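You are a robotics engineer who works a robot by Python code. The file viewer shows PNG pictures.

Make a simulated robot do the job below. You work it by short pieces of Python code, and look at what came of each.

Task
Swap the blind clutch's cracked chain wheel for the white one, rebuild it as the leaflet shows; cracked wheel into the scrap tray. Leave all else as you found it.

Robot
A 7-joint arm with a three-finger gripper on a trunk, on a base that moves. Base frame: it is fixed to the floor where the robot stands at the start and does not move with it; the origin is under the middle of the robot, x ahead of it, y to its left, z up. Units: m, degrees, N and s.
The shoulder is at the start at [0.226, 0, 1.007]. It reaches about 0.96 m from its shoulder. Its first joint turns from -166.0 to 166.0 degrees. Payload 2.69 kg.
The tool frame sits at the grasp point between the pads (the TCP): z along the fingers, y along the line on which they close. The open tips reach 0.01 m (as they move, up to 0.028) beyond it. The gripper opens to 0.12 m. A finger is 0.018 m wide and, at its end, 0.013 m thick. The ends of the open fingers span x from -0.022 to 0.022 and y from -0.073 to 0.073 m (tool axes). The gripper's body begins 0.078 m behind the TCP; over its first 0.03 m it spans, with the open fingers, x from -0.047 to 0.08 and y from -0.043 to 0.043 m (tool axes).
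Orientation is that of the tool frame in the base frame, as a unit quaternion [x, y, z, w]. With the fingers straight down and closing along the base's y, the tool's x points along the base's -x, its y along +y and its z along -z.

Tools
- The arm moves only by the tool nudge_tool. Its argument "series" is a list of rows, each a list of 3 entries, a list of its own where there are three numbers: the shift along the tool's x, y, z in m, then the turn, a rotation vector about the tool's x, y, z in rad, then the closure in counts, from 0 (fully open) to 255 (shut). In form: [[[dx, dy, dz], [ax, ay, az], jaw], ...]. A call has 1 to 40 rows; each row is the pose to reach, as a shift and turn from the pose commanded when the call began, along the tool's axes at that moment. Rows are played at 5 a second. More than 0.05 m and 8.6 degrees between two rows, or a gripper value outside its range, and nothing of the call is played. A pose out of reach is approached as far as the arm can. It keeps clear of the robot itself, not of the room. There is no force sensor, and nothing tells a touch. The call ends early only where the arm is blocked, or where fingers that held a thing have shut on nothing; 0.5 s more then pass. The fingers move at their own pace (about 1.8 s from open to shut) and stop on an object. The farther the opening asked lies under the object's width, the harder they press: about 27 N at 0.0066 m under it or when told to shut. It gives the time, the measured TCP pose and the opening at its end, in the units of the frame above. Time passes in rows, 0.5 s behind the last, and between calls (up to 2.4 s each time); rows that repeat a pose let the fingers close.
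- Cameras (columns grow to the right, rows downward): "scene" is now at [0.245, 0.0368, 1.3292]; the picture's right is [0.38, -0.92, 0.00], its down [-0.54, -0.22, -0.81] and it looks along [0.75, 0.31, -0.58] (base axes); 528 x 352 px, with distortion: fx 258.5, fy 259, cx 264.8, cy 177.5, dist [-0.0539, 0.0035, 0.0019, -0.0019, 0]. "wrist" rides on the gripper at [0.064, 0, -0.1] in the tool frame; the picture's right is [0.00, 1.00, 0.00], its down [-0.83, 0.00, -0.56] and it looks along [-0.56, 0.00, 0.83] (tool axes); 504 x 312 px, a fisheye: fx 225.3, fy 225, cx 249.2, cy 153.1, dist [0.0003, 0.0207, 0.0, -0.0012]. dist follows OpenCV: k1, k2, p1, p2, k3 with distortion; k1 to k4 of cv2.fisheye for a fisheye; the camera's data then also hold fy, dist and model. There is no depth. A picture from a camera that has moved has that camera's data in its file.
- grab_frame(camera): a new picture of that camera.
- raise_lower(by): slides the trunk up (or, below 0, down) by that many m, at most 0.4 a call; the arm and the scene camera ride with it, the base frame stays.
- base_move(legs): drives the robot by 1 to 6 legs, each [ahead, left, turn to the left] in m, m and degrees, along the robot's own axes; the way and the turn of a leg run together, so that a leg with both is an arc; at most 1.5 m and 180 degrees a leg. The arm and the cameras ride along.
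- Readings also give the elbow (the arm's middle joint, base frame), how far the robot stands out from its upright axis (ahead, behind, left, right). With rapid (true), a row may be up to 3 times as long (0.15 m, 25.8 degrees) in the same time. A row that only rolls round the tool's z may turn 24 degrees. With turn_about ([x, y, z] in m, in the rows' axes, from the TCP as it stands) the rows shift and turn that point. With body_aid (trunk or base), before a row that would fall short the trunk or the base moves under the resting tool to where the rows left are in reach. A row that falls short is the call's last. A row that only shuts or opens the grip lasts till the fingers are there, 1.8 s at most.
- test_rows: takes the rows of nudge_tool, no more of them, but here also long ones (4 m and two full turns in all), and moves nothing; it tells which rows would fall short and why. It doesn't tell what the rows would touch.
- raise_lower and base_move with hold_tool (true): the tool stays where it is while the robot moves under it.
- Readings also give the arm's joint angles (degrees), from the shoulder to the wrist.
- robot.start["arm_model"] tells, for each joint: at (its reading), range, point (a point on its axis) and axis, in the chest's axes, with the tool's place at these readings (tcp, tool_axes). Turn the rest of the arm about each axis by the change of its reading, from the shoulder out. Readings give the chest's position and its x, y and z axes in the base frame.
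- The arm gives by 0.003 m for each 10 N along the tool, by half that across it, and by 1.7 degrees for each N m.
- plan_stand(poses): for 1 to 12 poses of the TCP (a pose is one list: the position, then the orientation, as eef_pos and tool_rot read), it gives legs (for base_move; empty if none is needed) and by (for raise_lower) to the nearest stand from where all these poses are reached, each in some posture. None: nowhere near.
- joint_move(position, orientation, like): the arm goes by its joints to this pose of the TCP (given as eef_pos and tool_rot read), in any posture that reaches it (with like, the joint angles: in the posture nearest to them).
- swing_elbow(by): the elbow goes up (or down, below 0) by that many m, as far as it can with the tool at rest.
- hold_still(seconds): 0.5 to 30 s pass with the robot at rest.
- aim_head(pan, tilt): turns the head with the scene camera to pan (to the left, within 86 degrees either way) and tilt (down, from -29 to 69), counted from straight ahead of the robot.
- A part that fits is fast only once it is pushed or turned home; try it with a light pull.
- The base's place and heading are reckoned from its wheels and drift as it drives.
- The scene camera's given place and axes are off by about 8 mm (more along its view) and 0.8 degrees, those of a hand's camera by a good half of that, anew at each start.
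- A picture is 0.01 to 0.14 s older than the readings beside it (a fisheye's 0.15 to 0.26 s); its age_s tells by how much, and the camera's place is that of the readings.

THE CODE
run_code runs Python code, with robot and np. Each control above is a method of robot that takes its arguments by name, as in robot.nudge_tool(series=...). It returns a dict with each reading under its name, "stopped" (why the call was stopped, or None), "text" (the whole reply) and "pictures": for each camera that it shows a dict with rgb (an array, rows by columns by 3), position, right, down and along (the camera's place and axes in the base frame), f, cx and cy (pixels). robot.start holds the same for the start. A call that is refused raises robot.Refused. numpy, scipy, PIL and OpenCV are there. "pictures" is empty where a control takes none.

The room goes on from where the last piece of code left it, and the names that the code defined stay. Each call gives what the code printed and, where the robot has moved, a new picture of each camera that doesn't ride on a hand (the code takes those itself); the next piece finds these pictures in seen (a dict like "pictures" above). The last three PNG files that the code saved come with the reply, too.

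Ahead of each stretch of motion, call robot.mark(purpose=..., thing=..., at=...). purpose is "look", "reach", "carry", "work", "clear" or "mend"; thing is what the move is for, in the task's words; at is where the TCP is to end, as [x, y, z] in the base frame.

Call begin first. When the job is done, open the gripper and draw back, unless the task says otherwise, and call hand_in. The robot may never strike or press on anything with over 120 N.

Request:
begin()

```text
The code runs in /workdir/runs/start0.
clock: 0.0
eef_pos: [0.4991, -0.1584, 1.0752]
tool_rot: [0.0, 1.0, 0.0, 0.0]
finger_gap: 0.1199
joint angles: [-43.4, 120.0, 54.2, 116.6, 46.1, 103.2, 91.6]
elbow: [0.465, 0.187, 1.2063]
trunk travel left (down, up): [-0.584, 0.029]
robot x, y, heading: [0.0017, -0.0037, 0.3]
stands out: [0.556, 0.306, 0.306, 0.306]
chest position: [0.1265, -0.0004, 1.0074]
chest axes: [[1.0, 0.0, 0.0], [0.0, 1.0, 0.0], [0.0, 0.0, 1.0]]
head pan, tilt: [22.5, 35.5]
at 0 s; pictures: scene
```

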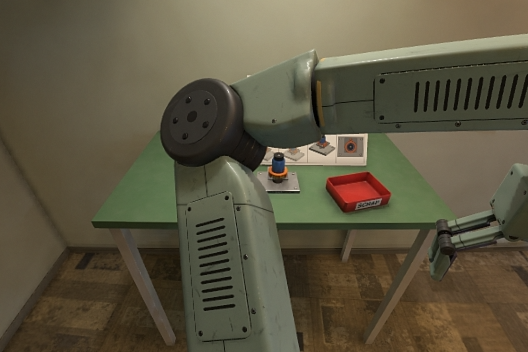

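```python
import json
from PIL import Image
s=robot.start
for k,v in s.items():
    if k!='pictures': print(k, v)
for k,p in s['pictures'].items():
    print(k,{a:b for a,b in p.items() if a!='rgb'})
def save(p,name,scale=2,crop=None):
    im=Image.fromarray(np.asarray(p['rgb']).astype(np.uint8))
    if crop: im=im.crop(crop)
    im=im.resize((int(im.width*scale),int(im.height*scale)),Image.LANCZOS); im.save(name)
w=robot.grab_frame(camera='wrist')
print(w.keys())
pw=w['pictures']['wrist']
print({a:b for a,b in pw.items() if a!='rgb'})
save(pw,'w.png',2)
save(s['pictures']['scene'],'s.png',6,(240,110,410,230))
```

```text
stopped None
text clock: 0.0
eef_pos: [0.4991, -0.1584, 1.0752]
tool_rot: [0.0, 1.0, 0.0, 0.0]
finger_gap: 0.1199
joint angles: [-43.4, 120.0, 54.2, 116.6, 46.1, 103.2, 91.6]
elbow: [0.465, 0.187, 1.2063]
trunk travel left (down, up): [-0.584, 0.029]
robot x, y, heading: [0.0017, -0.0037, 0.3]
stands out: [0.556, 0.306, 0.306, 0.306]
chest position: [0.1265, -0.0004, 1.0074]
chest axes: [[1.0, 0.0, 0.0], [0.0, 1.0, 0.0], [0.0, 0.0, 1.0]]
head pan, tilt: [22.5, 35.5]
clock 0.0
eef_pos [0.4991, -0.1584, 1.0752]
tool_rot [0.0, 1.0, 0.0, 0.0]
finger_gap 0.1199
joint angles [-43.4, 120.0, 54.2, 116.6, 46.1, 103.2, 91.6]
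elbow [0.465, 0.187, 1.2063]
trunk travel left (down, up) [-0.584, 0.029]
robot x, y, heading [0.0017, -0.0037, 0.3]
stands out [0.556, 0.306, 0.306, 0.306]
chest position [0.1265, -0.0004, 1.0074]
chest axes [[1.0, 0.0, 0.0], [0.0, 1.0, 0.0], [0.0, 0.0, 1.0]]
head pan, tilt [22.5, 35.5]
arm_model {'at': [-43.38, 120.05, 54.17, 116.57, 46.12, 103.24, 91.56], 'range': [[-164.0, 164.0], [-66.0, 124.0], [-147.0, 147.0], [2.0, 147.0], [-164.0, 164.0], [-115.0, 115.0], [-172.0, 172.0]], 'point': [[0.1, 0.0, 0.1], [0.1, 0.0, 0.0], [0.1679, 0.0642, 0.0541], [0.3386, 0.1862, 0.1981], [0.3669, 0.0803, 0.2483], [0.3733, -0.1579, 0.3044], [0.3733, -0.1579, 0.2344]], 'axis': [[0.0, 0.0, -1.0], [0.6869, -0.7268, 0.0], [0.6291, 0.5946, 0.5007], [0.6971, -0.1466, -0.7018], [0.0261, -0.973, 0.2292], [0.9996, 0.0267, -0.0002], [-0.0002, -0.0002, -1.0]], 'slides': [False, False, False, False, False, False, False], 'tcp': [0.3732, -0.1579, 0.069], 'tool_axes': [[-1.0, 0.0005, 0.0002], [0.0005, 1.0, -0.0002], [-0.0002, -0.0002, -1.0]]}
scene {'position': array([0.245 , 0.0368, 1.3292]), 'right': array([ 0.3823, -0.924 ,  0.    ]), 'down': array([-0.5367, -0.2221, -0.814 ]), 'along': array([ 0.7521,  0.3112, -0.5809]), 'f': 258.5, 'cx': 264.8, 'cy': 177.5, 'fy': 259.0, 'dist': array([-0.0539,  0.0035,  0.0019, -0.0019,  0.    ]), 'model': 'radial', 'age_s': 0.043}
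wrist {'position': array([ 0.4354, -0.1595,  1.1762]), 'right': array([-5.6e-03,  1.0e+00, -4.0e-04]), 'down': array([0.8321, 0.0049, 0.5546]), 'along': array([ 0.5546,  0.0028, -0.8321]), 'f': 225.3, 'cx': 249.2, 'cy': 153.1, 'fy': 225.0, 'dist': array([ 0.0003,  0.0207,  0.    , -0.0012]), 'model': 'fisheye', 'age_s': 0.179}
dict_keys(['stopped', 'text', 'taken', 'pictures'])
{'position': array([ 0.4354, -0.1595,  1.1762]), 'right': array([-5.6e-03,  1.0e+00, -4.0e-04]), 'down': array([0.8321, 0.0049, 0.5546]), 'along': array([ 0.5546,  0.0028, -0.8321]), 'f': 225.3, 'cx': 249.2, 'cy': 153.1, 'fy': 225.0, 'dist': array([ 0.0003,  0.0207,  0.    , -0.0012]), 'model': 'fisheye', 'age_s': 0.179}
at 0 s; pictures: w.png, s.png
```

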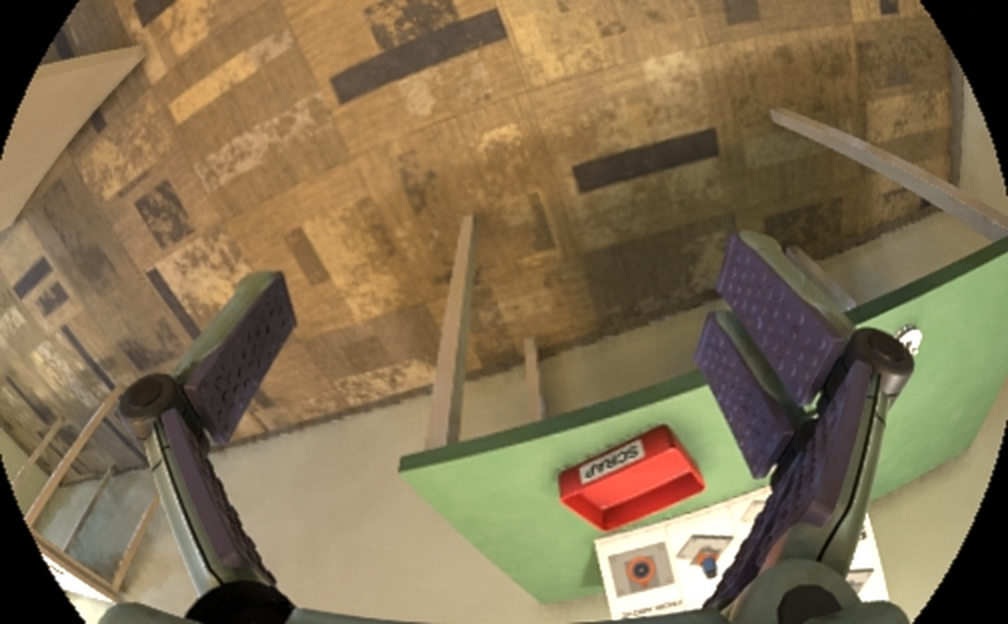

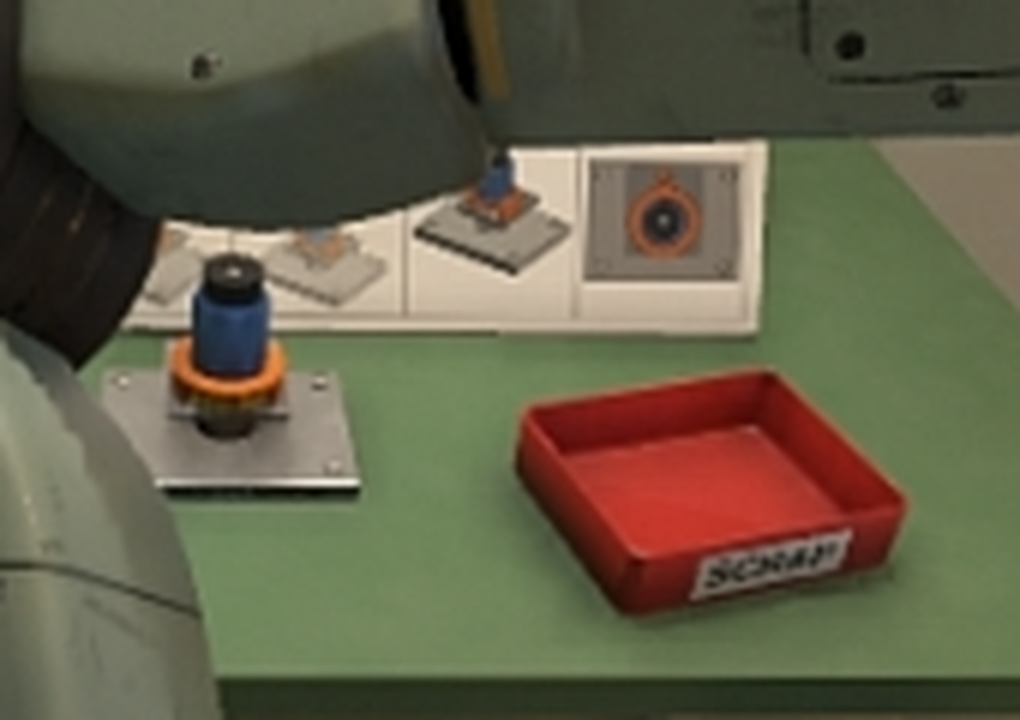

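```python
import cv2
from scipy.spatial.transform import Rotation as R
def Kof(p): return np.array([[p['f'],0,p['cx']],[0,p.get('fy',p['f']),p['cy']],[0,0,1.]])
def Rc(p): return np.array([p['right'],p['down'],p['along']]).T
def ray(p,uv):
    uv=np.array(uv,float).reshape(-1,1,2)
    if p['model']=='fisheye':
        x=(uv[:,0,0]-p['cx'])/p['f']; y=(uv[:,0,1]-p['cy'])/p['fy']
        td=np.hypot(x,y); t=td.copy(); k=p['dist']
        for _ in range(20):
            f=t*(1+k[0]*t**2+k[1]*t**4+k[2]*t**6+k[3]*t**8)-td
            t-=f/(1+3*k[0]*t**2+5*k[1]*t**4+7*k[2]*t**6+9*k[3]*t**8)
        s=np.sin(t)/np.maximum(td,1e-9)
        d=np.stack([x*s,y*s,np.cos(t)],1)
    else:
        n=cv2.undistortPoints(uv,Kof(p),np.array(p['dist'])).reshape(-1,2)
        d=np.c_[n,np.ones(len(n))]
    d=d@Rc(p).T
    d/=np.linalg.norm(d,axis=1)[:,None]
    return d if len(d)>1 else d[0]
def proj(p,P):
    P=np.array(P,float).reshape(-1,3)
    c=(P-p['position'])@Rc(p)
    if p['model']=='fisheye':
        r=np.hypot(c[:,0],c[:,1]); t=np.arctan2(r,c[:,2]); k=p['dist']
        td=t*(1+k[0]*t**2+k[1]*t**4+k[2]*t**6+k[3]*t**8)
        uv=np.c_[p['cx']+p['f']*td*c[:,0]/np.maximum(r,1e-12),p['cy']+p['fy']*td*c[:,1]/np.maximum(r,1e-12)]
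    else:
        uv=cv2.projectPoints(c,np.zeros(3),np.zeros(3),Kof(p),np.array(p['dist']))[0].reshape(-1,2)
    return uv if len(uv)>1 else uv[0]
def onz(p,uv,z):
    d=np.atleast_2d(ray(p,uv)); o=np.array(p['position'])
    P=o+d*((z-o[2])/d[:,2])[:,None]
    return P if len(P)>1 else P[0]
def tri(obs):
    A=np.zeros((3,3));b=np.zeros(3)
    for p,uv in obs:
        d=ray(p,uv);M=np.eye(3)-np.outer(d,d);A+=M;b+=M@p['position']
    X=np.linalg.solve(A,b)
    return X,[np.round(proj(p,X)-uv,1) for p,uv in obs]
np.set_printoptions(precision=4,suppress=True)
ps=s['pictures']['scene']
print(tri([(ps,(455,221)),(pw,(200,229))]))
print('tray fr',tri([(ps,(240+905/6,110+497/6)),(pw,(280,236))]))
print('tray fl',tri([(ps,(240+635/6,110+555/6)),(pw,(333,212.5))]))
print('leaf',tri([(ps,(240+757/6,110+333/6)),(pw,(297.5,270))]))
for z in (0.72,0.75,0.78):
    print(z,onz(ps,[(92,221),(455,221),(277,181),(358,196),(366,165)],z))
save(ps,'s.png',2.5)
```

```text
(array([ 1.0169, -0.3138,  0.7436]), [array([-0.,  0.]), array([0., 0.])])
tray fr (array([ 0.9051, -0.0806,  0.8591]), [array([-0.8,  3.7]), array([0.2, 4.3])])
tray fl (array([0.8181, 0.0347, 0.8586]), [array([-0.4,  2.8]), array([0.4, 3.3])])
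leaf (array([ 1.0755, -0.0051,  0.8528]), [array([ 1.1, -2. ]), array([ 0.6, -2.4])])
0.72 [[ 0.5828  0.802   0.72  ]
 [ 1.0481 -0.328   0.72  ]
 [ 1.0302  0.3091  0.72  ]
 [ 1.0575 -0.0022  0.72  ]
 [ 1.292  -0.0123  0.72  ]]
0.75 [[ 0.5662  0.7643  0.75  ]
 [ 1.0086 -0.31    0.75  ]
 [ 0.9915  0.2957  0.75  ]
 [ 1.0175 -0.0003  0.75  ]
 [ 1.2405 -0.0099  0.75  ]]
0.78 [[ 0.5496  0.7266  0.78  ]
 [ 0.969  -0.292   0.78  ]
 [ 0.9529  0.2823  0.78  ]
 [ 0.9775  0.0016  0.78  ]
 [ 1.1889 -0.0075  0.78  ]]
at 0 s; pictures: s.png
```

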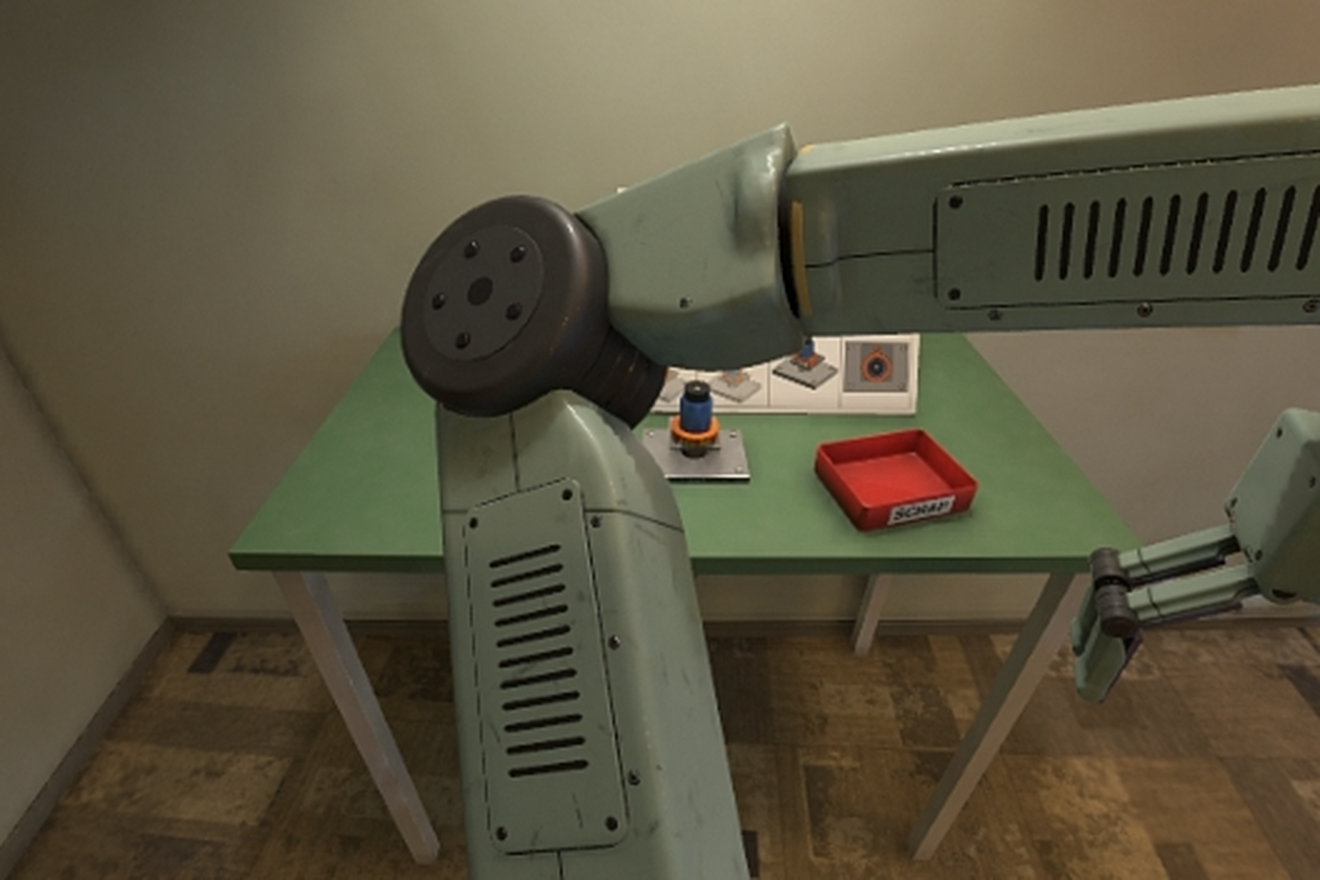

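```python
print(onz(ps,[(368,344),(172,345)],0), onz(pw,[(234,108),(387,57)],0))
save(pw,'w.png',5,(180,170,400,312))
save(ps,'s.png',6,(310,140,480,260))
```

```text
[[ 0.9035 -0.2213  0.    ]
 [ 0.5486  0.6341  0.    ]] [[ 0.9155 -0.2425  0.    ]
 [ 0.555   0.6268  0.    ]]
at 0 s; pictures: w.png, s.png
```

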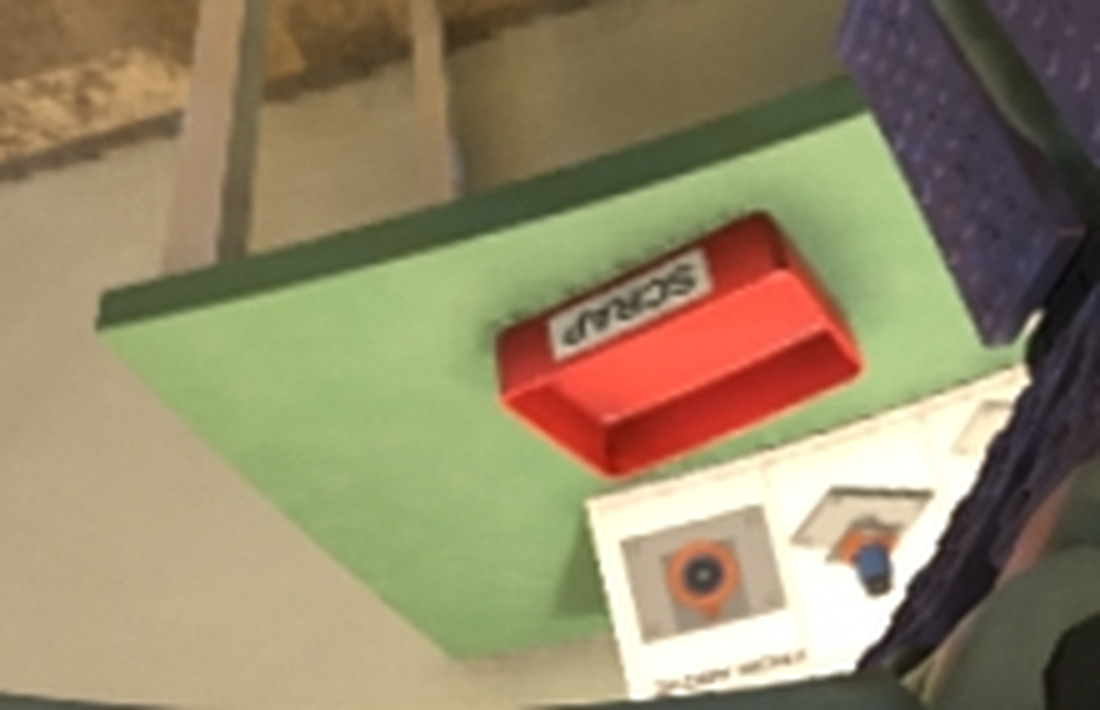

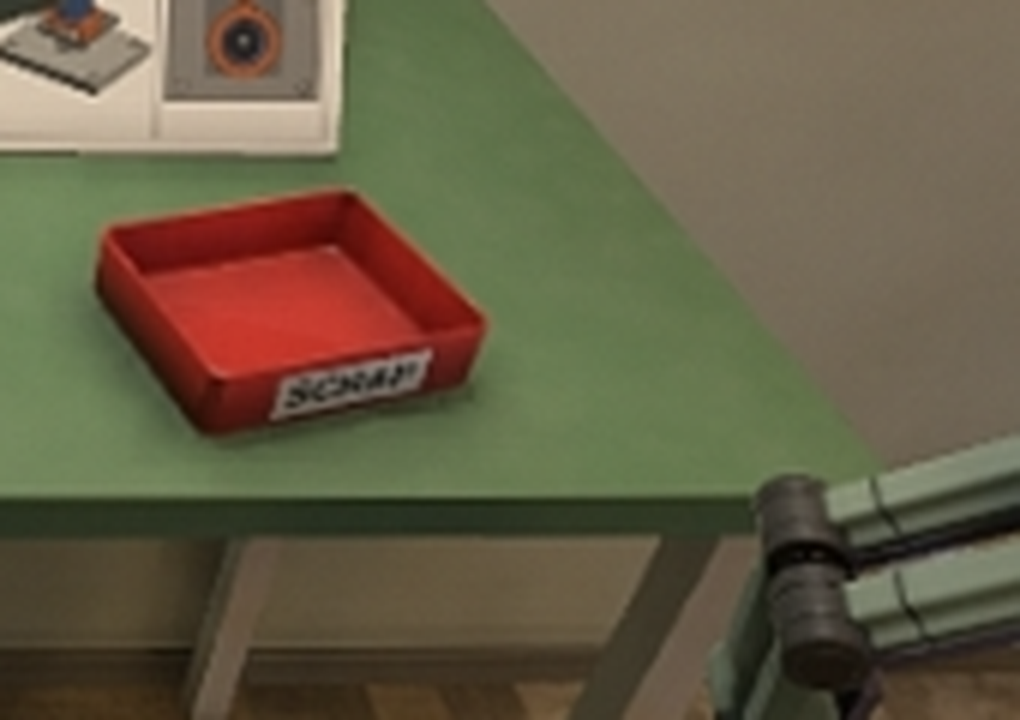

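```python
S=lambda x,y:(310+x/6-.5,140+y/6-.5); W=lambda x,y:(180+x/5-.5,170+y/5-.5)
for n,a,b in [('corner',S(900,496),W(97,330)),('tray fr',S(485,322),W(502,400)),('tray fl',S(215,377),W(790,268)),('tray br',S(350,190),W(612,474)),('tray bl',S(103,232),W(862,370)),('leaf',S(338,153),W(587,499)),('leafc',S(243,40),W(703,574))]:
    print(n,tri([(ps,a),(pw,b)]))
am=s['arm_model']
def fk(q,chest=None,axes=None):
    T=np.eye(4);pts=[]
    for i in range(7):
        p=np.array(am['point'][i]);a=np.array(am['axis'][i]);a=a/np.linalg.norm(a)
        pts.append((T@np.r_[p,1])[:3])
        Rm=R.from_rotvec(a*np.radians(q[i]-am['at'][i])).as_matrix()
        M=np.eye(4);M[:3,:3]=Rm;M[:3,3]=p-Rm@p
        T=T@M
    tcp=(T@np.r_[am['tcp'],1])[:3];Rt=T[:3,:3]@np.array(am['tool_axes']).T
    return tcp,Rt,np.array(pts)
print(fk([0]*7))
print(fk([0,0,0,90,0,0,0]))
```

```text
corner (array([ 0.9452, -0.2935,  0.8089]), [array([ 1.6, -2.7]), array([ 0.9, -3.1])])
tray fr (array([ 0.9136, -0.0804,  0.8732]), [array([ 1. , -2.2]), array([ 0.5, -2.7])])
tray fl (array([0.8106, 0.0365, 0.8807]), [array([ 0.5, -1.7]), array([ 0. , -2.1])])
tray br (array([ 0.998 , -0.0098,  0.8763]), [array([ 0.8, -1.5]), array([ 0.4, -1.8])])
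tray bl (array([0.901 , 0.1047, 0.8816]), [array([ 0.6, -1.6]), array([ 0.1, -2. ])])
leaf (array([ 1.0903, -0.0038,  0.8443]), [array([ 0.9, -1.6]), array([ 0.5, -1.9])])
leafc (array([1.0919, 0.0627, 0.9043]), [array([ 0.9, -1.5]), array([ 0.5, -1.9])])
(array([ 0.0999, -0.    , -0.9555]), array([[-1.    ,  0.    ,  0.    ],
       [ 0.    ,  1.    ,  0.0001],
       [-0.    ,  0.0001, -1.    ]]), array([[ 0.1   ,  0.    ,  0.1   ],
       [ 0.1   ,  0.    ,  0.    ],
       [ 0.1   ,  0.    , -0.108 ],
       [ 0.1352, -0.    , -0.36  ],
       [ 0.1   , -0.    , -0.4753],
       [ 0.1   , -0.0001, -0.7201],
       [ 0.1   , -0.0001, -0.7901]]))
(array([ 0.7307,  0.    , -0.3953]), array([[ 0.    , -0.0001,  1.    ],
       [ 0.0001,  1.    ,  0.0001],
       [-1.    ,  0.0001,  0.    ]]), array([[ 0.1   ,  0.    ,  0.1   ],
       [ 0.1   ,  0.    ,  0.    ],
       [ 0.1   ,  0.    , -0.108 ],
       [ 0.1352, -0.    , -0.36  ],
       [ 0.2505, -0.    , -0.3953],
       [ 0.4953, -0.    , -0.3953],
       [ 0.5653, -0.    , -0.3952]]))
at 0 s; pictures: none, as the robot has not moved
```

```python
print('white?',onz(pw,(454,170),0.84))
th=np.radians(22.1)
V=np.array([[np.sin(th),-(1-np.cos(th))],[1-np.cos(th),np.sin(th)]])/th
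leg=np.linalg.solve(V,[0.287,0.012]);print(leg)
Rz=lambda d:R.from_euler('z',d,degrees=True)
robot.mark(purpose='reach',thing='blind clutch',at=list(Rz(22.1).apply([0.4991,-0.1584,1.0752])+[0.287,0.012,0]))
r=robot.base_move(legs=[[float(leg[0]),float(leg[1]),22.1]]);print(r['text'])
r=robot.aim_head(pan=0,tilt=45);print(r['text'])
```

```text
white? [0.7104 0.3869 0.84  ]
[ 0.2857 -0.0435]
clock: 2.2
eef_pos: [0.8008, 0.0508, 1.0765]
tool_rot: [-0.191, 0.982, 0.001, 0.0]
finger_gap: 0.1199
joint angles: [-43.4, 120.0, 54.2, 116.6, 46.1, 103.2, 91.6]
elbow: [0.6408, 0.3561, 1.2056]
trunk travel left (down, up): [-0.584, 0.029]
robot x, y, heading: [0.2775, 0.0109, 22.1]
stands out: [0.556, 0.306, 0.306, 0.306]
chest position: [0.3959, 0.0569, 1.0062]
chest axes: [[0.9272, 0.3746, -0.0004], [-0.3746, 0.9272, 0.0], [0.0004, 0.0001, 1.0]]
head pan, tilt: [22.5, 35.5]
clock: 3.5
eef_pos: [0.8011, 0.051, 1.0768]
tool_rot: [-0.191, 0.982, 0.001, 0.0]
finger_gap: 0.1199
joint angles: [-43.4, 120.0, 54.2, 116.6, 46.1, 103.2, 91.6]
elbow: [0.641, 0.3563, 1.203]
trunk travel left (down, up): [-0.584, 0.029]
robot x, y, heading: [0.2804, 0.0109, 22.4]
stands out: [0.556, 0.306, 0.306, 0.306]
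chest position: [0.3962, 0.0569, 1.0063]
chest axes: [[0.9271, 0.3748, 0.0], [-0.3748, 0.9271, 0.0], [0.0, 0.0, 1.0]]
head pan, tilt: [0.1, 45.1]
at 3 s; pictures: scene
```

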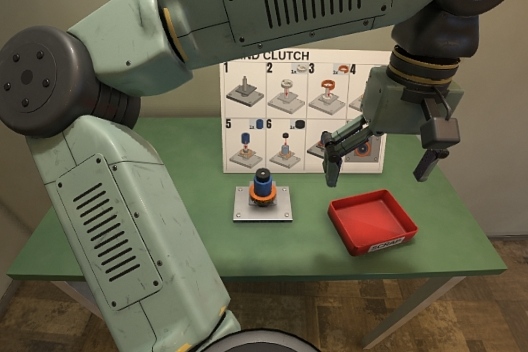

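```python
ps1=seen['scene'];pw1=robot.grab_frame(camera='wrist')['pictures']['wrist']
save(ps1,'s.png',7,(215,40,400,180));save(pw1,'w.png',2.5);save(ps1,'s2.png',12,(225,160,305,230))
```

```text
at 3 s; pictures: s.png, w.png, s2.png
```

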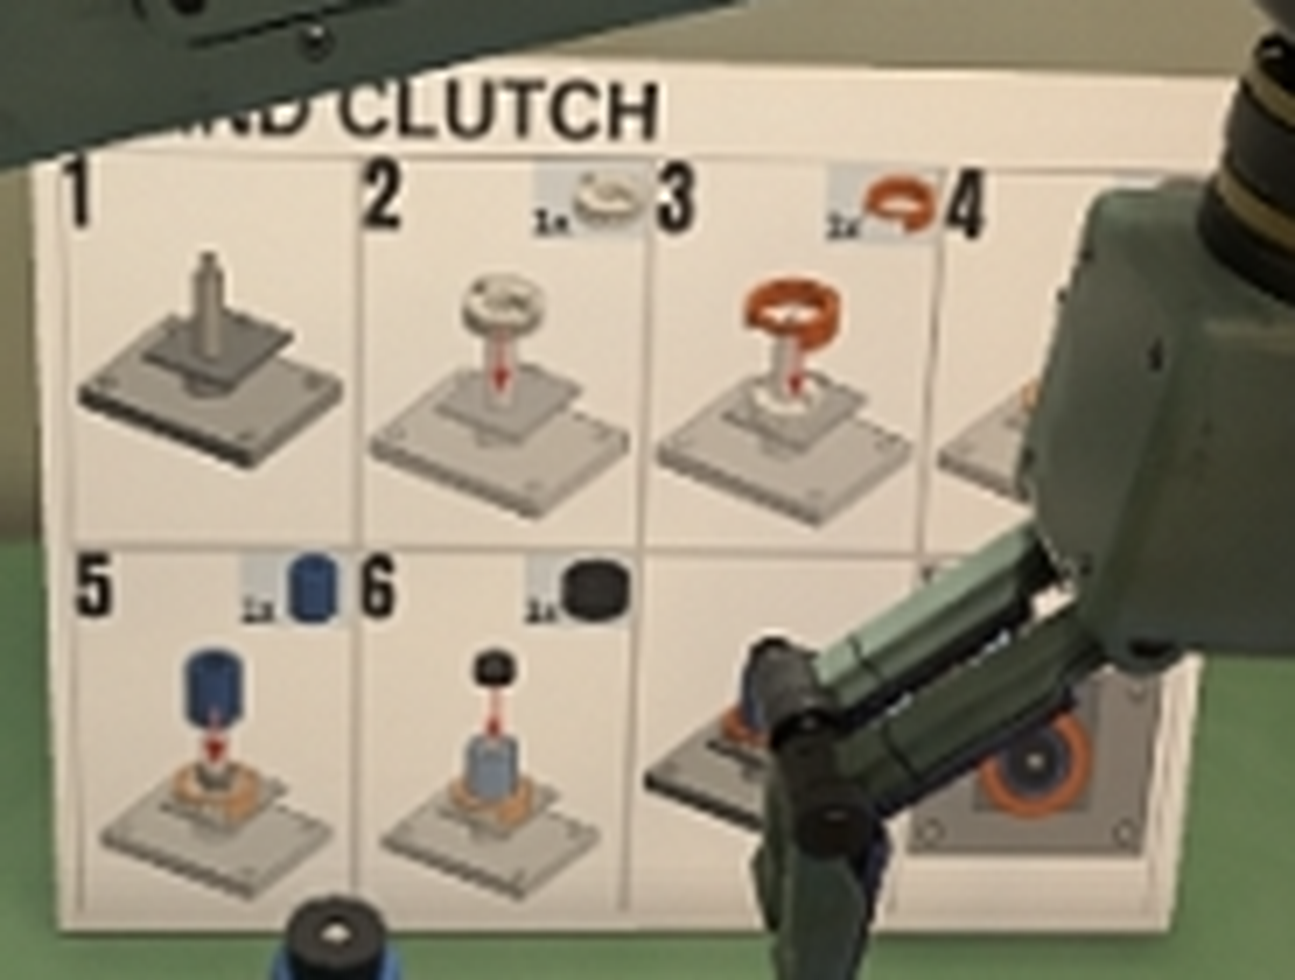

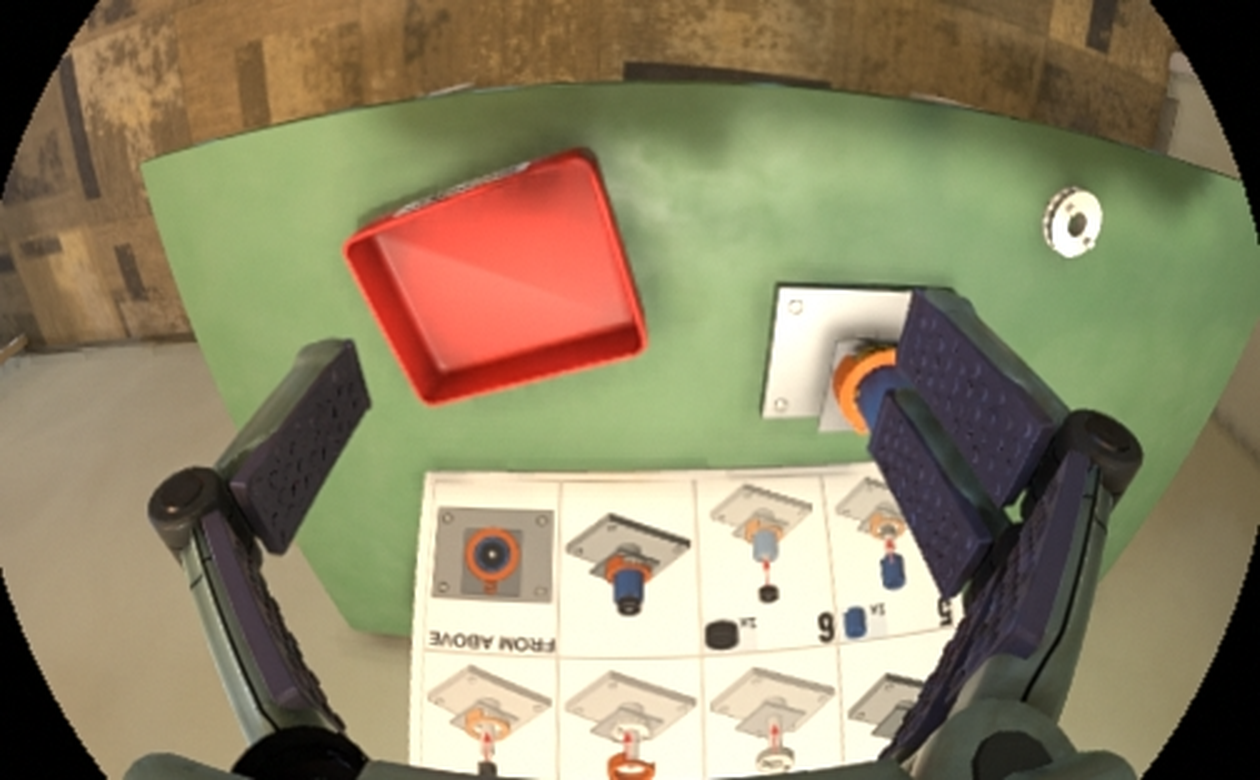

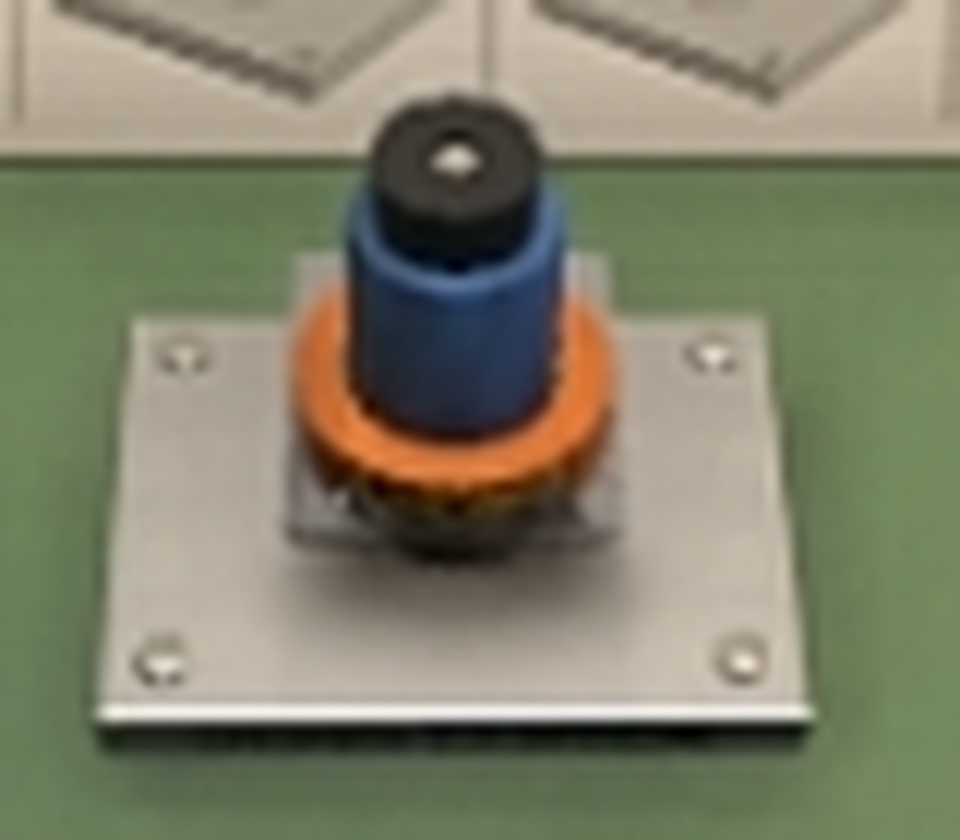

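```python
def saver(p,name,scale=2,crop=None,gamma=1):
    a=np.asarray(p['rgb']).astype(float)
    a=255*(a/255)**gamma
    im=Image.fromarray(a.astype(np.uint8))
    if crop: im=im.crop(crop)
    im=im.resize((int(im.width*scale),int(im.height*scale)),Image.LANCZOS).rotate(180); im.save(name)
saver(pw1,'w.png',6,(160,180,390,312),1.5)
HD=22.0
RT=Rz(HD).as_matrix()
toT=lambda P:np.array(P)@RT
frT=lambda P:np.array(P)@RT.T
S=lambda x,y:(225+x/12-.5,160+y/12-.5); W=lambda x,y:(x/2.5-.5,y/2.5-.5)
for n,a,b in [('screw fr',S(742,660),W(796,306)),('screw br',S(711,355),W(781,404)),('corner fr',S(815,712),W(779,287)),('corner br',S(765,320),W(763,416))]:
    X,e=tri([(ps1,a),(pw1,b)]);print(n,toT(X),e)
X,e=tri([(ps1,(215+1170/7-.5,40+930/7-.5)),(pw1,W(425,473))]);print('leaf',toT(X),e)
X,e=tri([(ps1,(507,269)),(pw1,W(141,164))]);print('tablecorner',toT(X),e)
X,e=tri([(ps1,S(457,157)),(ps,(240+234/6-.5,110+272/6-.5))]);print('top',toT(X),e)
print(toT(r['eef_pos']),toT(r['chest position']))
```

```text
screw fr [ 0.8524 -0.1429  0.8524] [array([-0., -0.]), array([-0. , -0.1])]
screw br [ 0.9321 -0.1409  0.8498] [array([-0.2, -0.5]), array([-0.2, -0.7])]
corner fr [ 0.84   -0.1559  0.8523] [array([0.2, 0.3]), array([0.2, 0.4])]
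corner br [ 0.944  -0.1526  0.8479] [array([-0.2, -0.6]), array([-0.3, -0.8])]
leaf [ 1.1172 -0.4811  0.729 ] [array([-0.2, -0.3]), array([-0.2, -0.4])]
tablecorner [ 0.7237 -0.588   0.8504] [array([ 6. , -2.5]), array([ 5.8, -2.4])]
top [ 0.8823 -0.0912  0.9516] [array([0.2, 0.1]), array([-0.2, -0. ])]
[ 0.7619 -0.2528  1.0768] [ 0.3887 -0.0957  1.0063]
at 3 s; pictures: w.png
```

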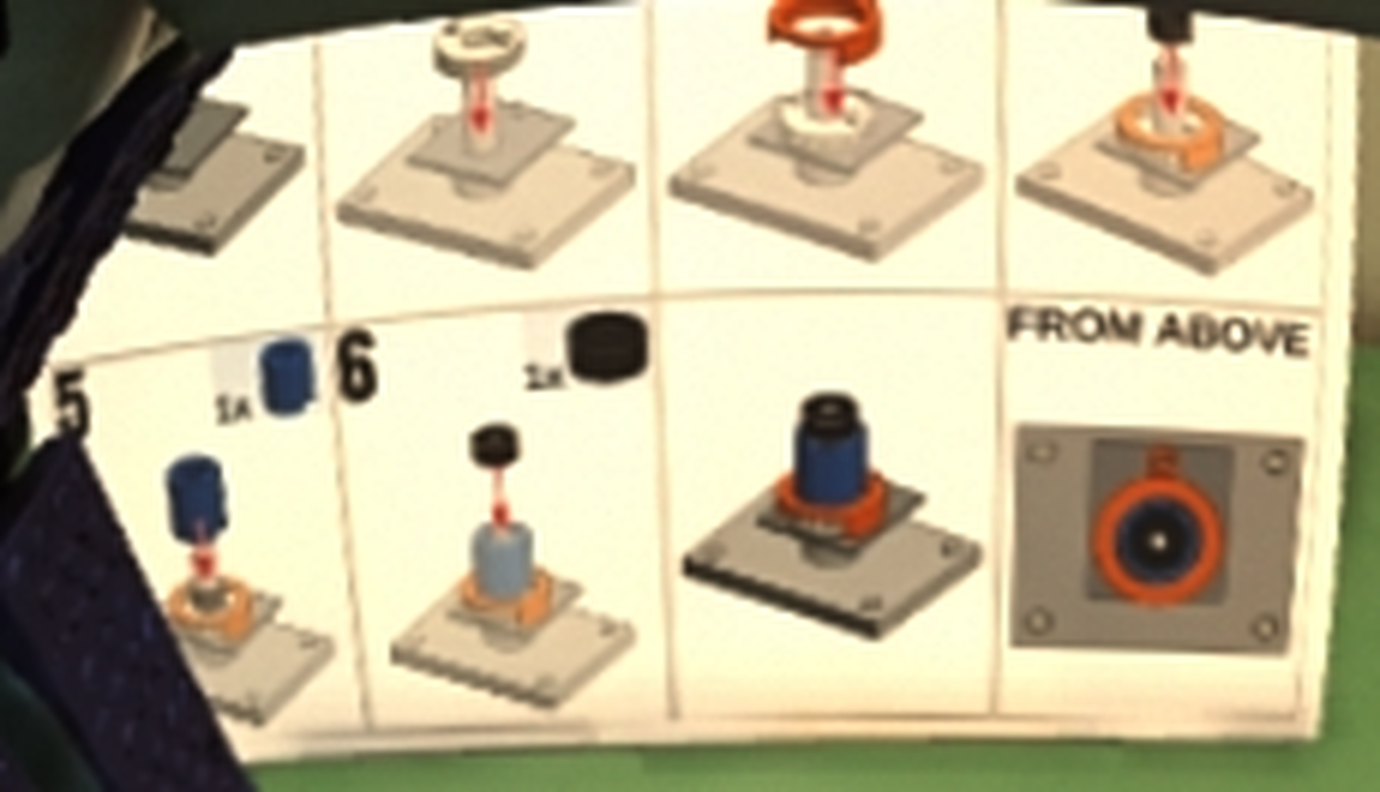

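```python
R0=R.from_quat([0,1,0,0])
def ori(yaw=0,pitch=0):
    # yaw about vertical from the table frame; pitch>0 leans the fingers forward
    return Rz(HD+yaw)*R.from_euler('y',-pitch,degrees=True)*R0
cmd={'p':np.array(r['eef_pos']),'R':R.from_quat(r['tool_rot']),'jaw':0}
log=[];pics={}
from scipy.spatial.transform import Slerp
from scipy.ndimage import gaussian_filter1d
def plan(wps,v=0.03,w=7.0,smooth=0.0,hold=0):
    # wps: (posT, R or None, jaw or None)
    P=[cmd['p']];Q=[cmd['R']];J=[cmd['jaw']];V=[]
    for wp in wps:
        p,q,j=wp[:3]
        P.append(frT(p) if p is not None else P[-1]);Q.append(q if q is not None else Q[-1]);J.append(j if j is not None else J[-1])
        V.append(wp[3] if len(wp)>3 else v)
    P=np.array(P)
    d=[max(np.linalg.norm(P[i+1]-P[i])/V[i],np.degrees((Q[i].inv()*Q[i+1]).magnitude())/w,1e-3) for i in range(len(wps))]
    t=np.r_[0,np.cumsum(d)];L=t[-1]
    n=int(np.ceil(L+(1.0 if L>1.5 else 0)))
    wt=np.ones(n)
    if n>=3: wt[0]=wt[-1]=0.5
    sv=np.cumsum(wt)/wt.sum()*L; sv[-1]=L
    sl=Slerp(t,R.concatenate(Q))
    rows=[]
    for x in sv:
        x=min(x,L)
        p=np.array([np.interp(x,t,P[:,k]) for k in range(3)]);q=sl(x);j=np.interp(x,t,J)
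        rows.append([cmd['R'].inv().apply(p-cmd['p']).tolist(),(cmd['R'].inv()*q).as_rotvec().tolist(),int(round(j))])
    rows+=[rows[-1]]*hold
    return rows,P[-1],Q[-1],J[-1]
def show(r):
    q=R.from_quat(r['tool_rot']);e=(Rz(-HD)*q*R0.inv()).as_euler('ZYX',degrees=True)
    print('T',toT(r['eef_pos']),'err mm',np.round(1000*toT(np.array(r['eef_pos'])-cmd['p']),1),'ypr',np.round(e,2),'gap',r['finger_gap'],'q',r['joint angles'],'chestz',r['chest position'][2],'stop',r['stopped'],'t',r['clock'])
def go(wps,**k):
    global last
    rows,p,q,j=plan(wps,**k)
    r=robot.nudge_tool(series=rows)
    cmd.update(p=p,R=q,jaw=j);last=r;log.append((dict(cmd),{a:b for a,b in r.items() if a!='pictures'}))
    show(r)
    if r['stopped']: print(r['text'])
    return r
def snap(name):
    p=robot.grab_frame(camera='wrist')['pictures']['wrist'];p=dict(p)
    p['tcp']=np.array(last['eef_pos']);p['Rt']=R.from_quat(last['tool_rot']);p['gap']=last['finger_gap'];p['cmd']=dict(cmd);p['q']=last['joint angles']
    pics[name]=p
    pics[name+'_s']=dict(robot.grab_frame(camera='scene')['pictures']['scene'])
    return p
def mark(purpose,thing,pT): robot.mark(purpose=purpose,thing=thing,at=[float(x) for x in frT(pT)])
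last=r;snap('a0')
mark('reach','black cap of the blind clutch',[0.887,-0.092,0.97])
rows,*_=plan([([0.83,-0.16,1.06],ori(),0),([0.887,-0.092,1.02],ori(),0),([0.887,-0.092,0.89],ori(),0)])
print(robot.test_rows(series=rows)['text'])
r=go([([0.835,-0.16,1.055],ori(),0)]);print(r['text'],r['pictures'].keys())
p=snap('a1');saver(p,'w.png',2.7,None,1.3)
```

```text
every row is in reach
T [ 0.833  -0.1612  1.0548] err mm [-2.  -1.2 -0.2] ypr [0.01 0.   0.  ] gap 0.1199 q [-52.8, 110.3, 56.2, 114.2, 55.7, 109.5, 106.4] chestz 1.0065 stop None t 5.1
clock: 5.1
eef_pos: [0.8327, 0.1626, 1.0548]
tool_rot: [-0.191, 0.982, 0.0, 0.0]
finger_gap: 0.1199
joint angles: [-52.8, 110.3, 56.2, 114.2, 55.7, 109.5, 106.4]
elbow: [0.6027, 0.4041, 1.1495]
joints allow a turn about the tool's z of: [70.0, -280.0]
trunk travel left (down, up): [-0.584, 0.029]
robot x, y, heading: [0.2804, 0.0109, 22.4]
stands out: [0.618, 0.306, 0.313, 0.306]
chest position: [0.3962, 0.0569, 1.0065]
chest axes: [[0.9271, 0.3748, 0.0], [-0.3748, 0.9271, 0.0], [0.0, 0.0, 1.0]]
head pan, tilt: [0.1, 45.1] dict_keys([])
at 5 s; pictures: scene, w.png
```

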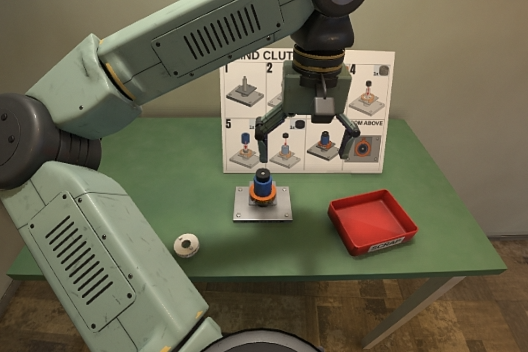

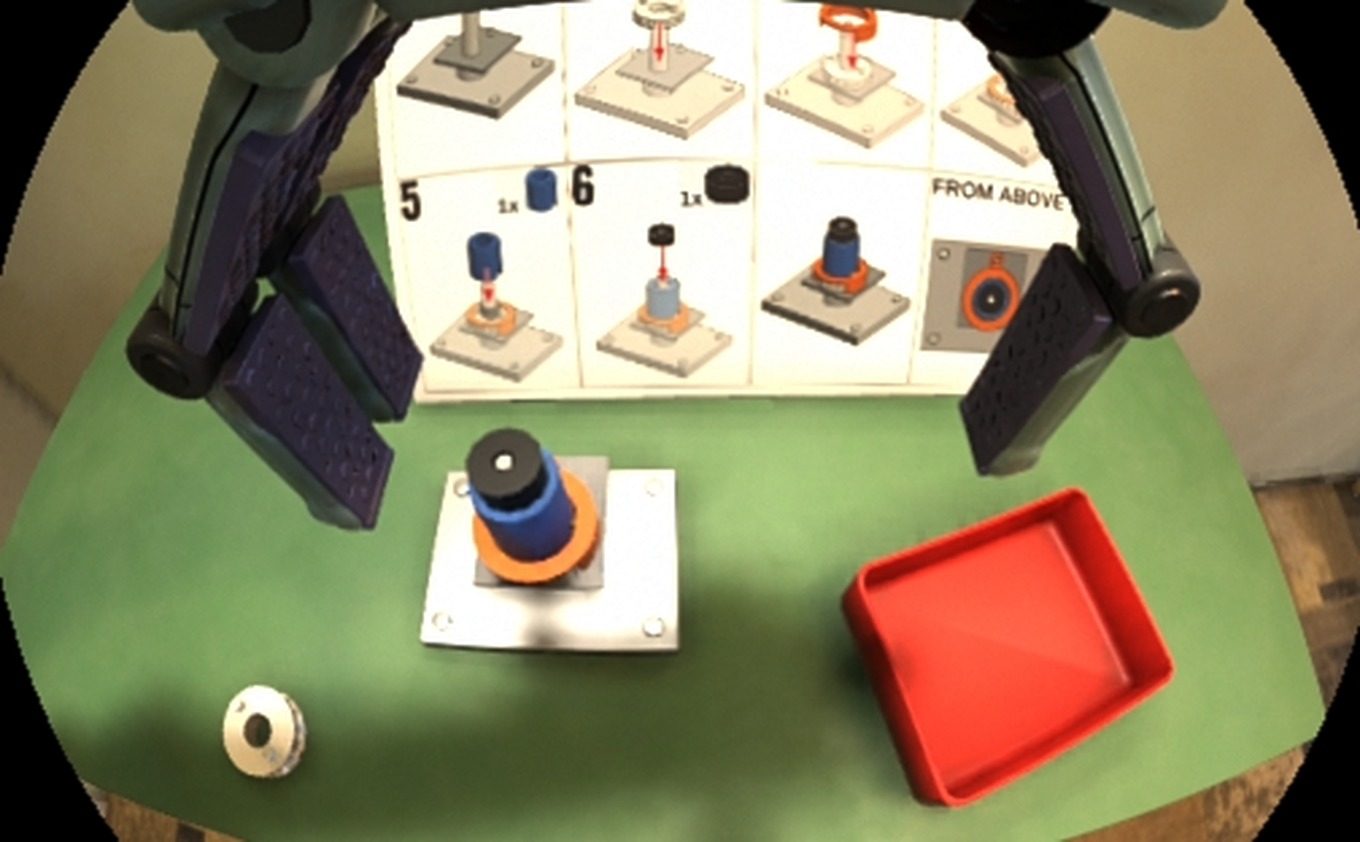

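```python
for n in ('a0','a1'):
    p=pics[n];print(p['Rt'].inv().apply(p['position']-p['tcp']), p['cmd']['R'].inv().apply(p['position']-p['cmd']['p']), p['cmd']['R'].inv().as_matrix()@Rc(p))
    t,Rt,_=fk(p['q']);print('fk',t+toT(r['chest position']),toT(p['tcp']))
print(np.abs(pics['a0']['rgb'].astype(float)-pw1['rgb']).mean())
def tile(items,name,cols=None):
    ims=[]
    for p,crop,sc,rot,g in items:
        a=255*(np.asarray(p['rgb']).astype(float)/255)**g
        im=Image.fromarray(a.astype(np.uint8)).crop(crop);im=im.resize((int(im.width*sc),int(im.height*sc)),Image.BICUBIC)
        ims.append(im.rotate(180) if rot else im)
    Wd=sum(i.width for i in ims);H=max(i.height for i in ims);o=Image.new('RGB',(Wd,H));x=0
    for i in ims:o.paste(i,(x,0));x+=i.width
    o.save(name)
p=pics['a1'];q=pics['a1_s']
tile([(p,(245,65,355,160),8,1,1),(p,(385,18,430,65),12,1,1.5)],'w.png')
tile([(q,(300,55,400,175),8,0,1),(q,(168,228,204,264),14,0,1)],'s.png')
saver(p,'w2.png',5.5,(120,160,370,312),1.6)
```

```text
[ 0.064  -0.0029 -0.1003] [ 0.064  -0.0029 -0.1003] [[ 0.0018 -0.8321 -0.5546]
 [ 1.      0.0026 -0.0006]
 [ 0.0019 -0.5547  0.832 ]]
fk [ 0.7618 -0.2535  1.0752] [ 0.7619 -0.2528  1.0768]
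[ 0.0647 -0.0018 -0.0992] [ 0.0667 -0.003  -0.099 ] [[ 0.0041 -0.8321 -0.5546]
 [ 1.      0.0051 -0.0002]
 [ 0.0029 -0.5546  0.8321]]
fk [ 0.8332 -0.161   1.0532] [ 0.833  -0.1612  1.0548]
5.547956094831095
at 5 s; pictures: w.png, s.png, w2.png
```

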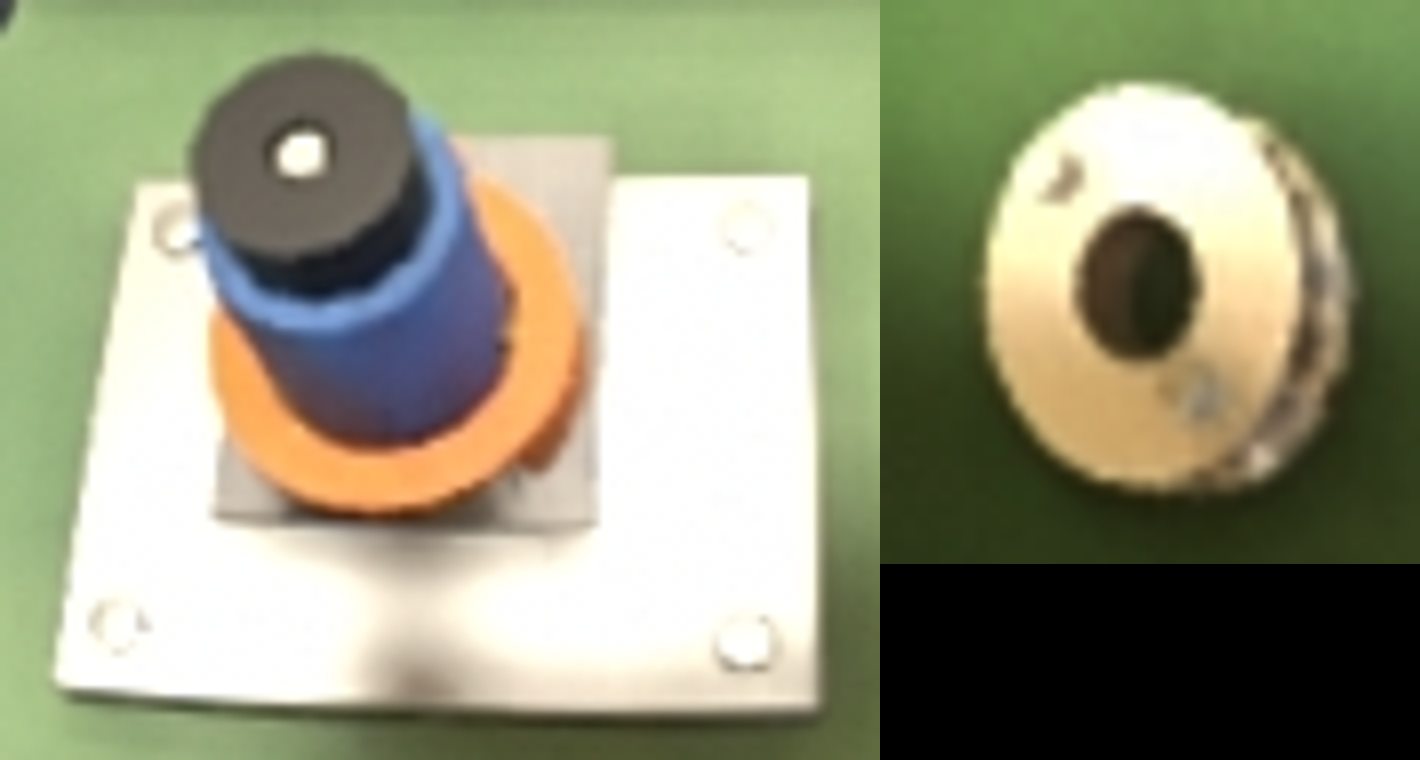

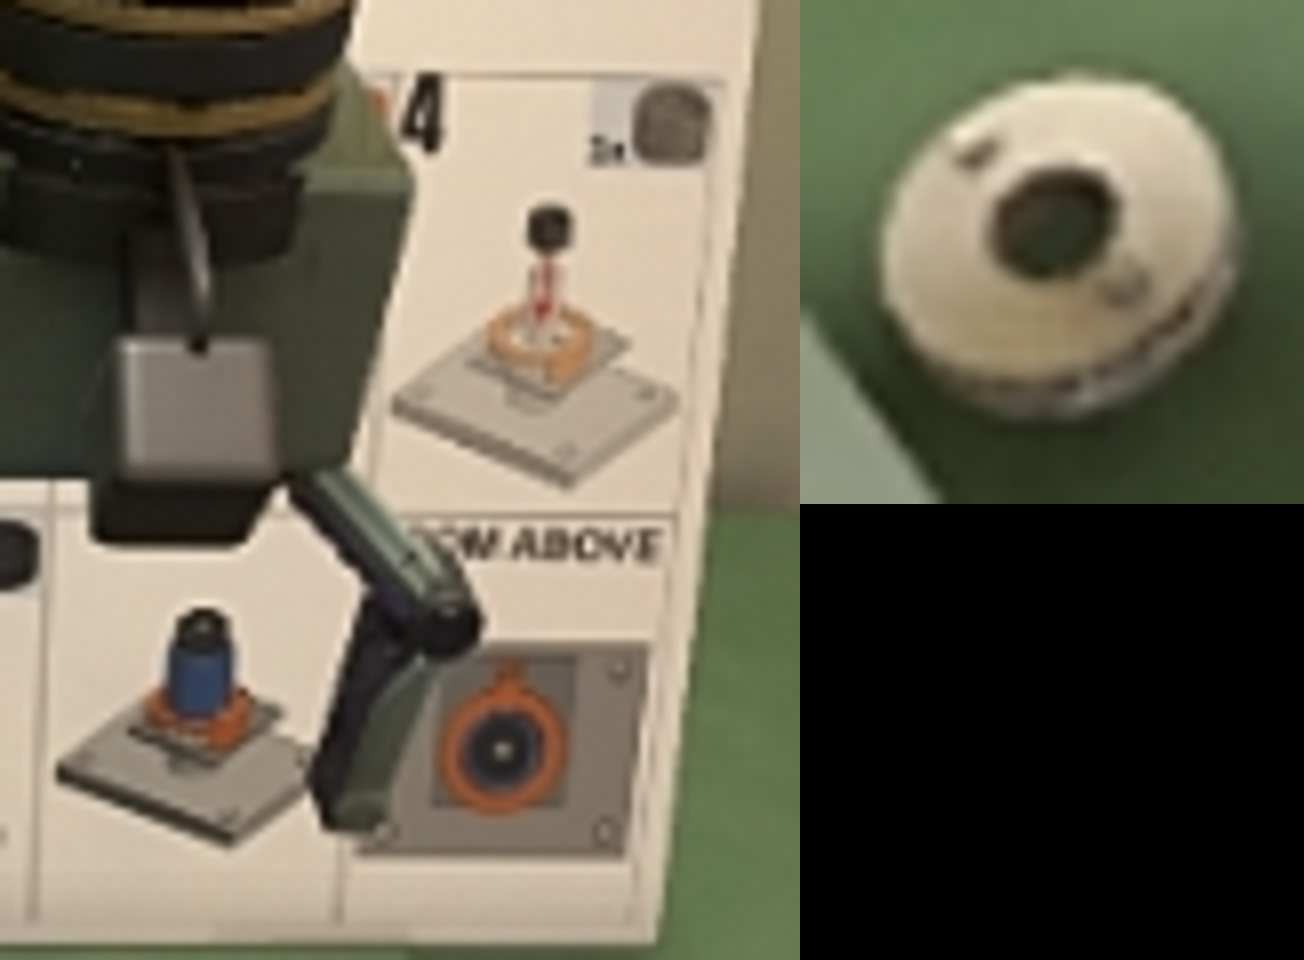

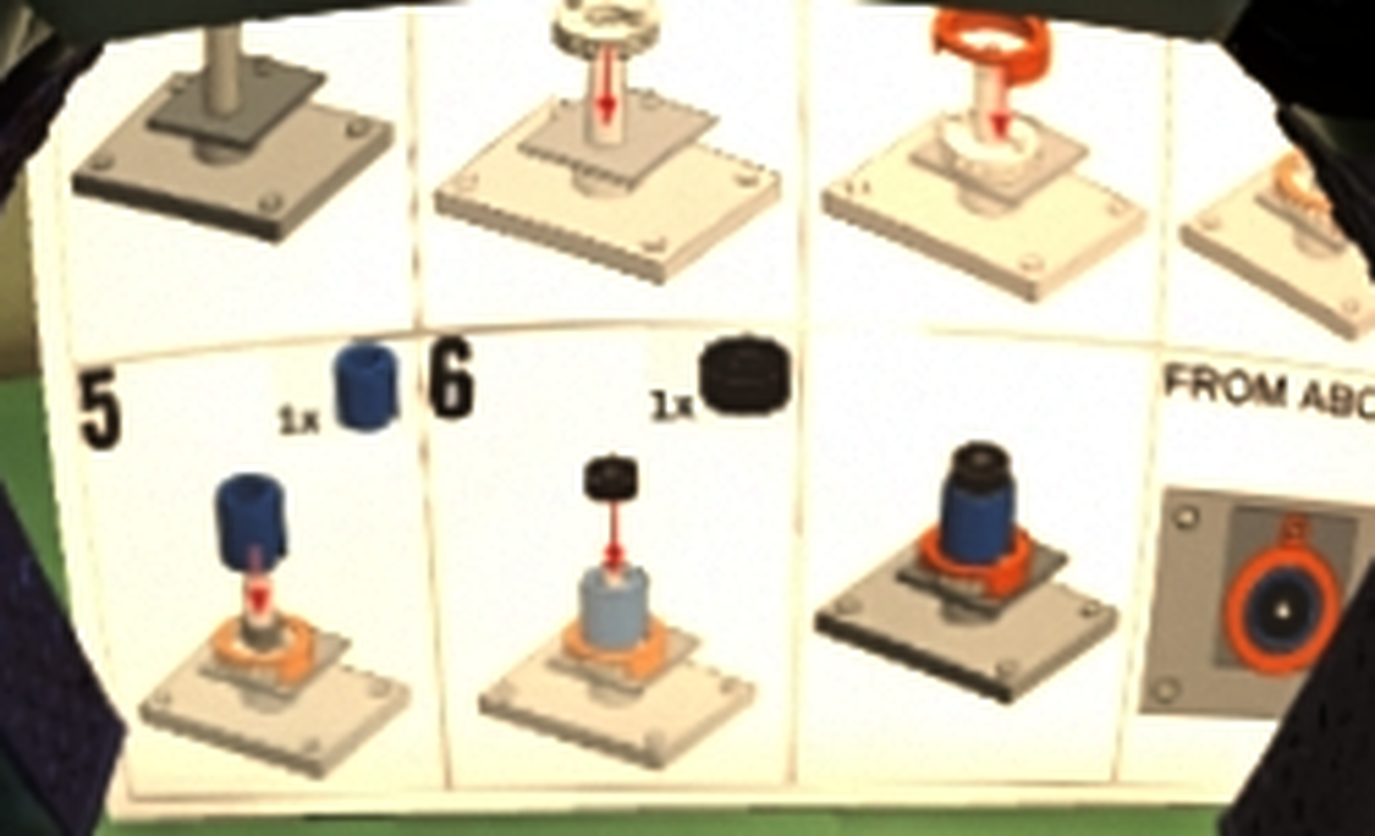

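```python
r=go([([0.872,-0.095,1.02],ori(),70)])
p=snap('a2');saver(p,'w.png',2.7,None,1.3)
print(p['Rt'].inv().apply(p['position']-p['tcp']), p['cmd']['R'].inv().apply(p['position']-p['cmd']['p']), p['cmd']['R'].inv().as_matrix()@Rc(p))
t,Rt,_=fk(p['q']);print('fk',t+toT(r['chest position']),toT(p['tcp']))
tile([(p,(180,30,320,150),8,1,1.3)],'w2.png')
```

```text
T [ 0.8725 -0.0948  1.0191] err mm [ 0.5  0.2 -0.9] ypr [-0.21  0.13 -0.09] gap 0.0868 q [-62.4, 110.1, 63.3, 112.8, 60.0, 104.8, 120.9] chestz 1.006 stop None t 6.5
[ 0.0646 -0.003  -0.1012] [ 0.0638 -0.0023 -0.1005] [[ 0.0026 -0.8332 -0.5532]
 [ 1.      0.0034 -0.0006]
 [ 0.0024 -0.5531  0.8332]]
fk [ 0.8723 -0.0953  1.0182] [ 0.8725 -0.0948  1.0191]
at 7 s; pictures: scene, w.png, w2.png
```

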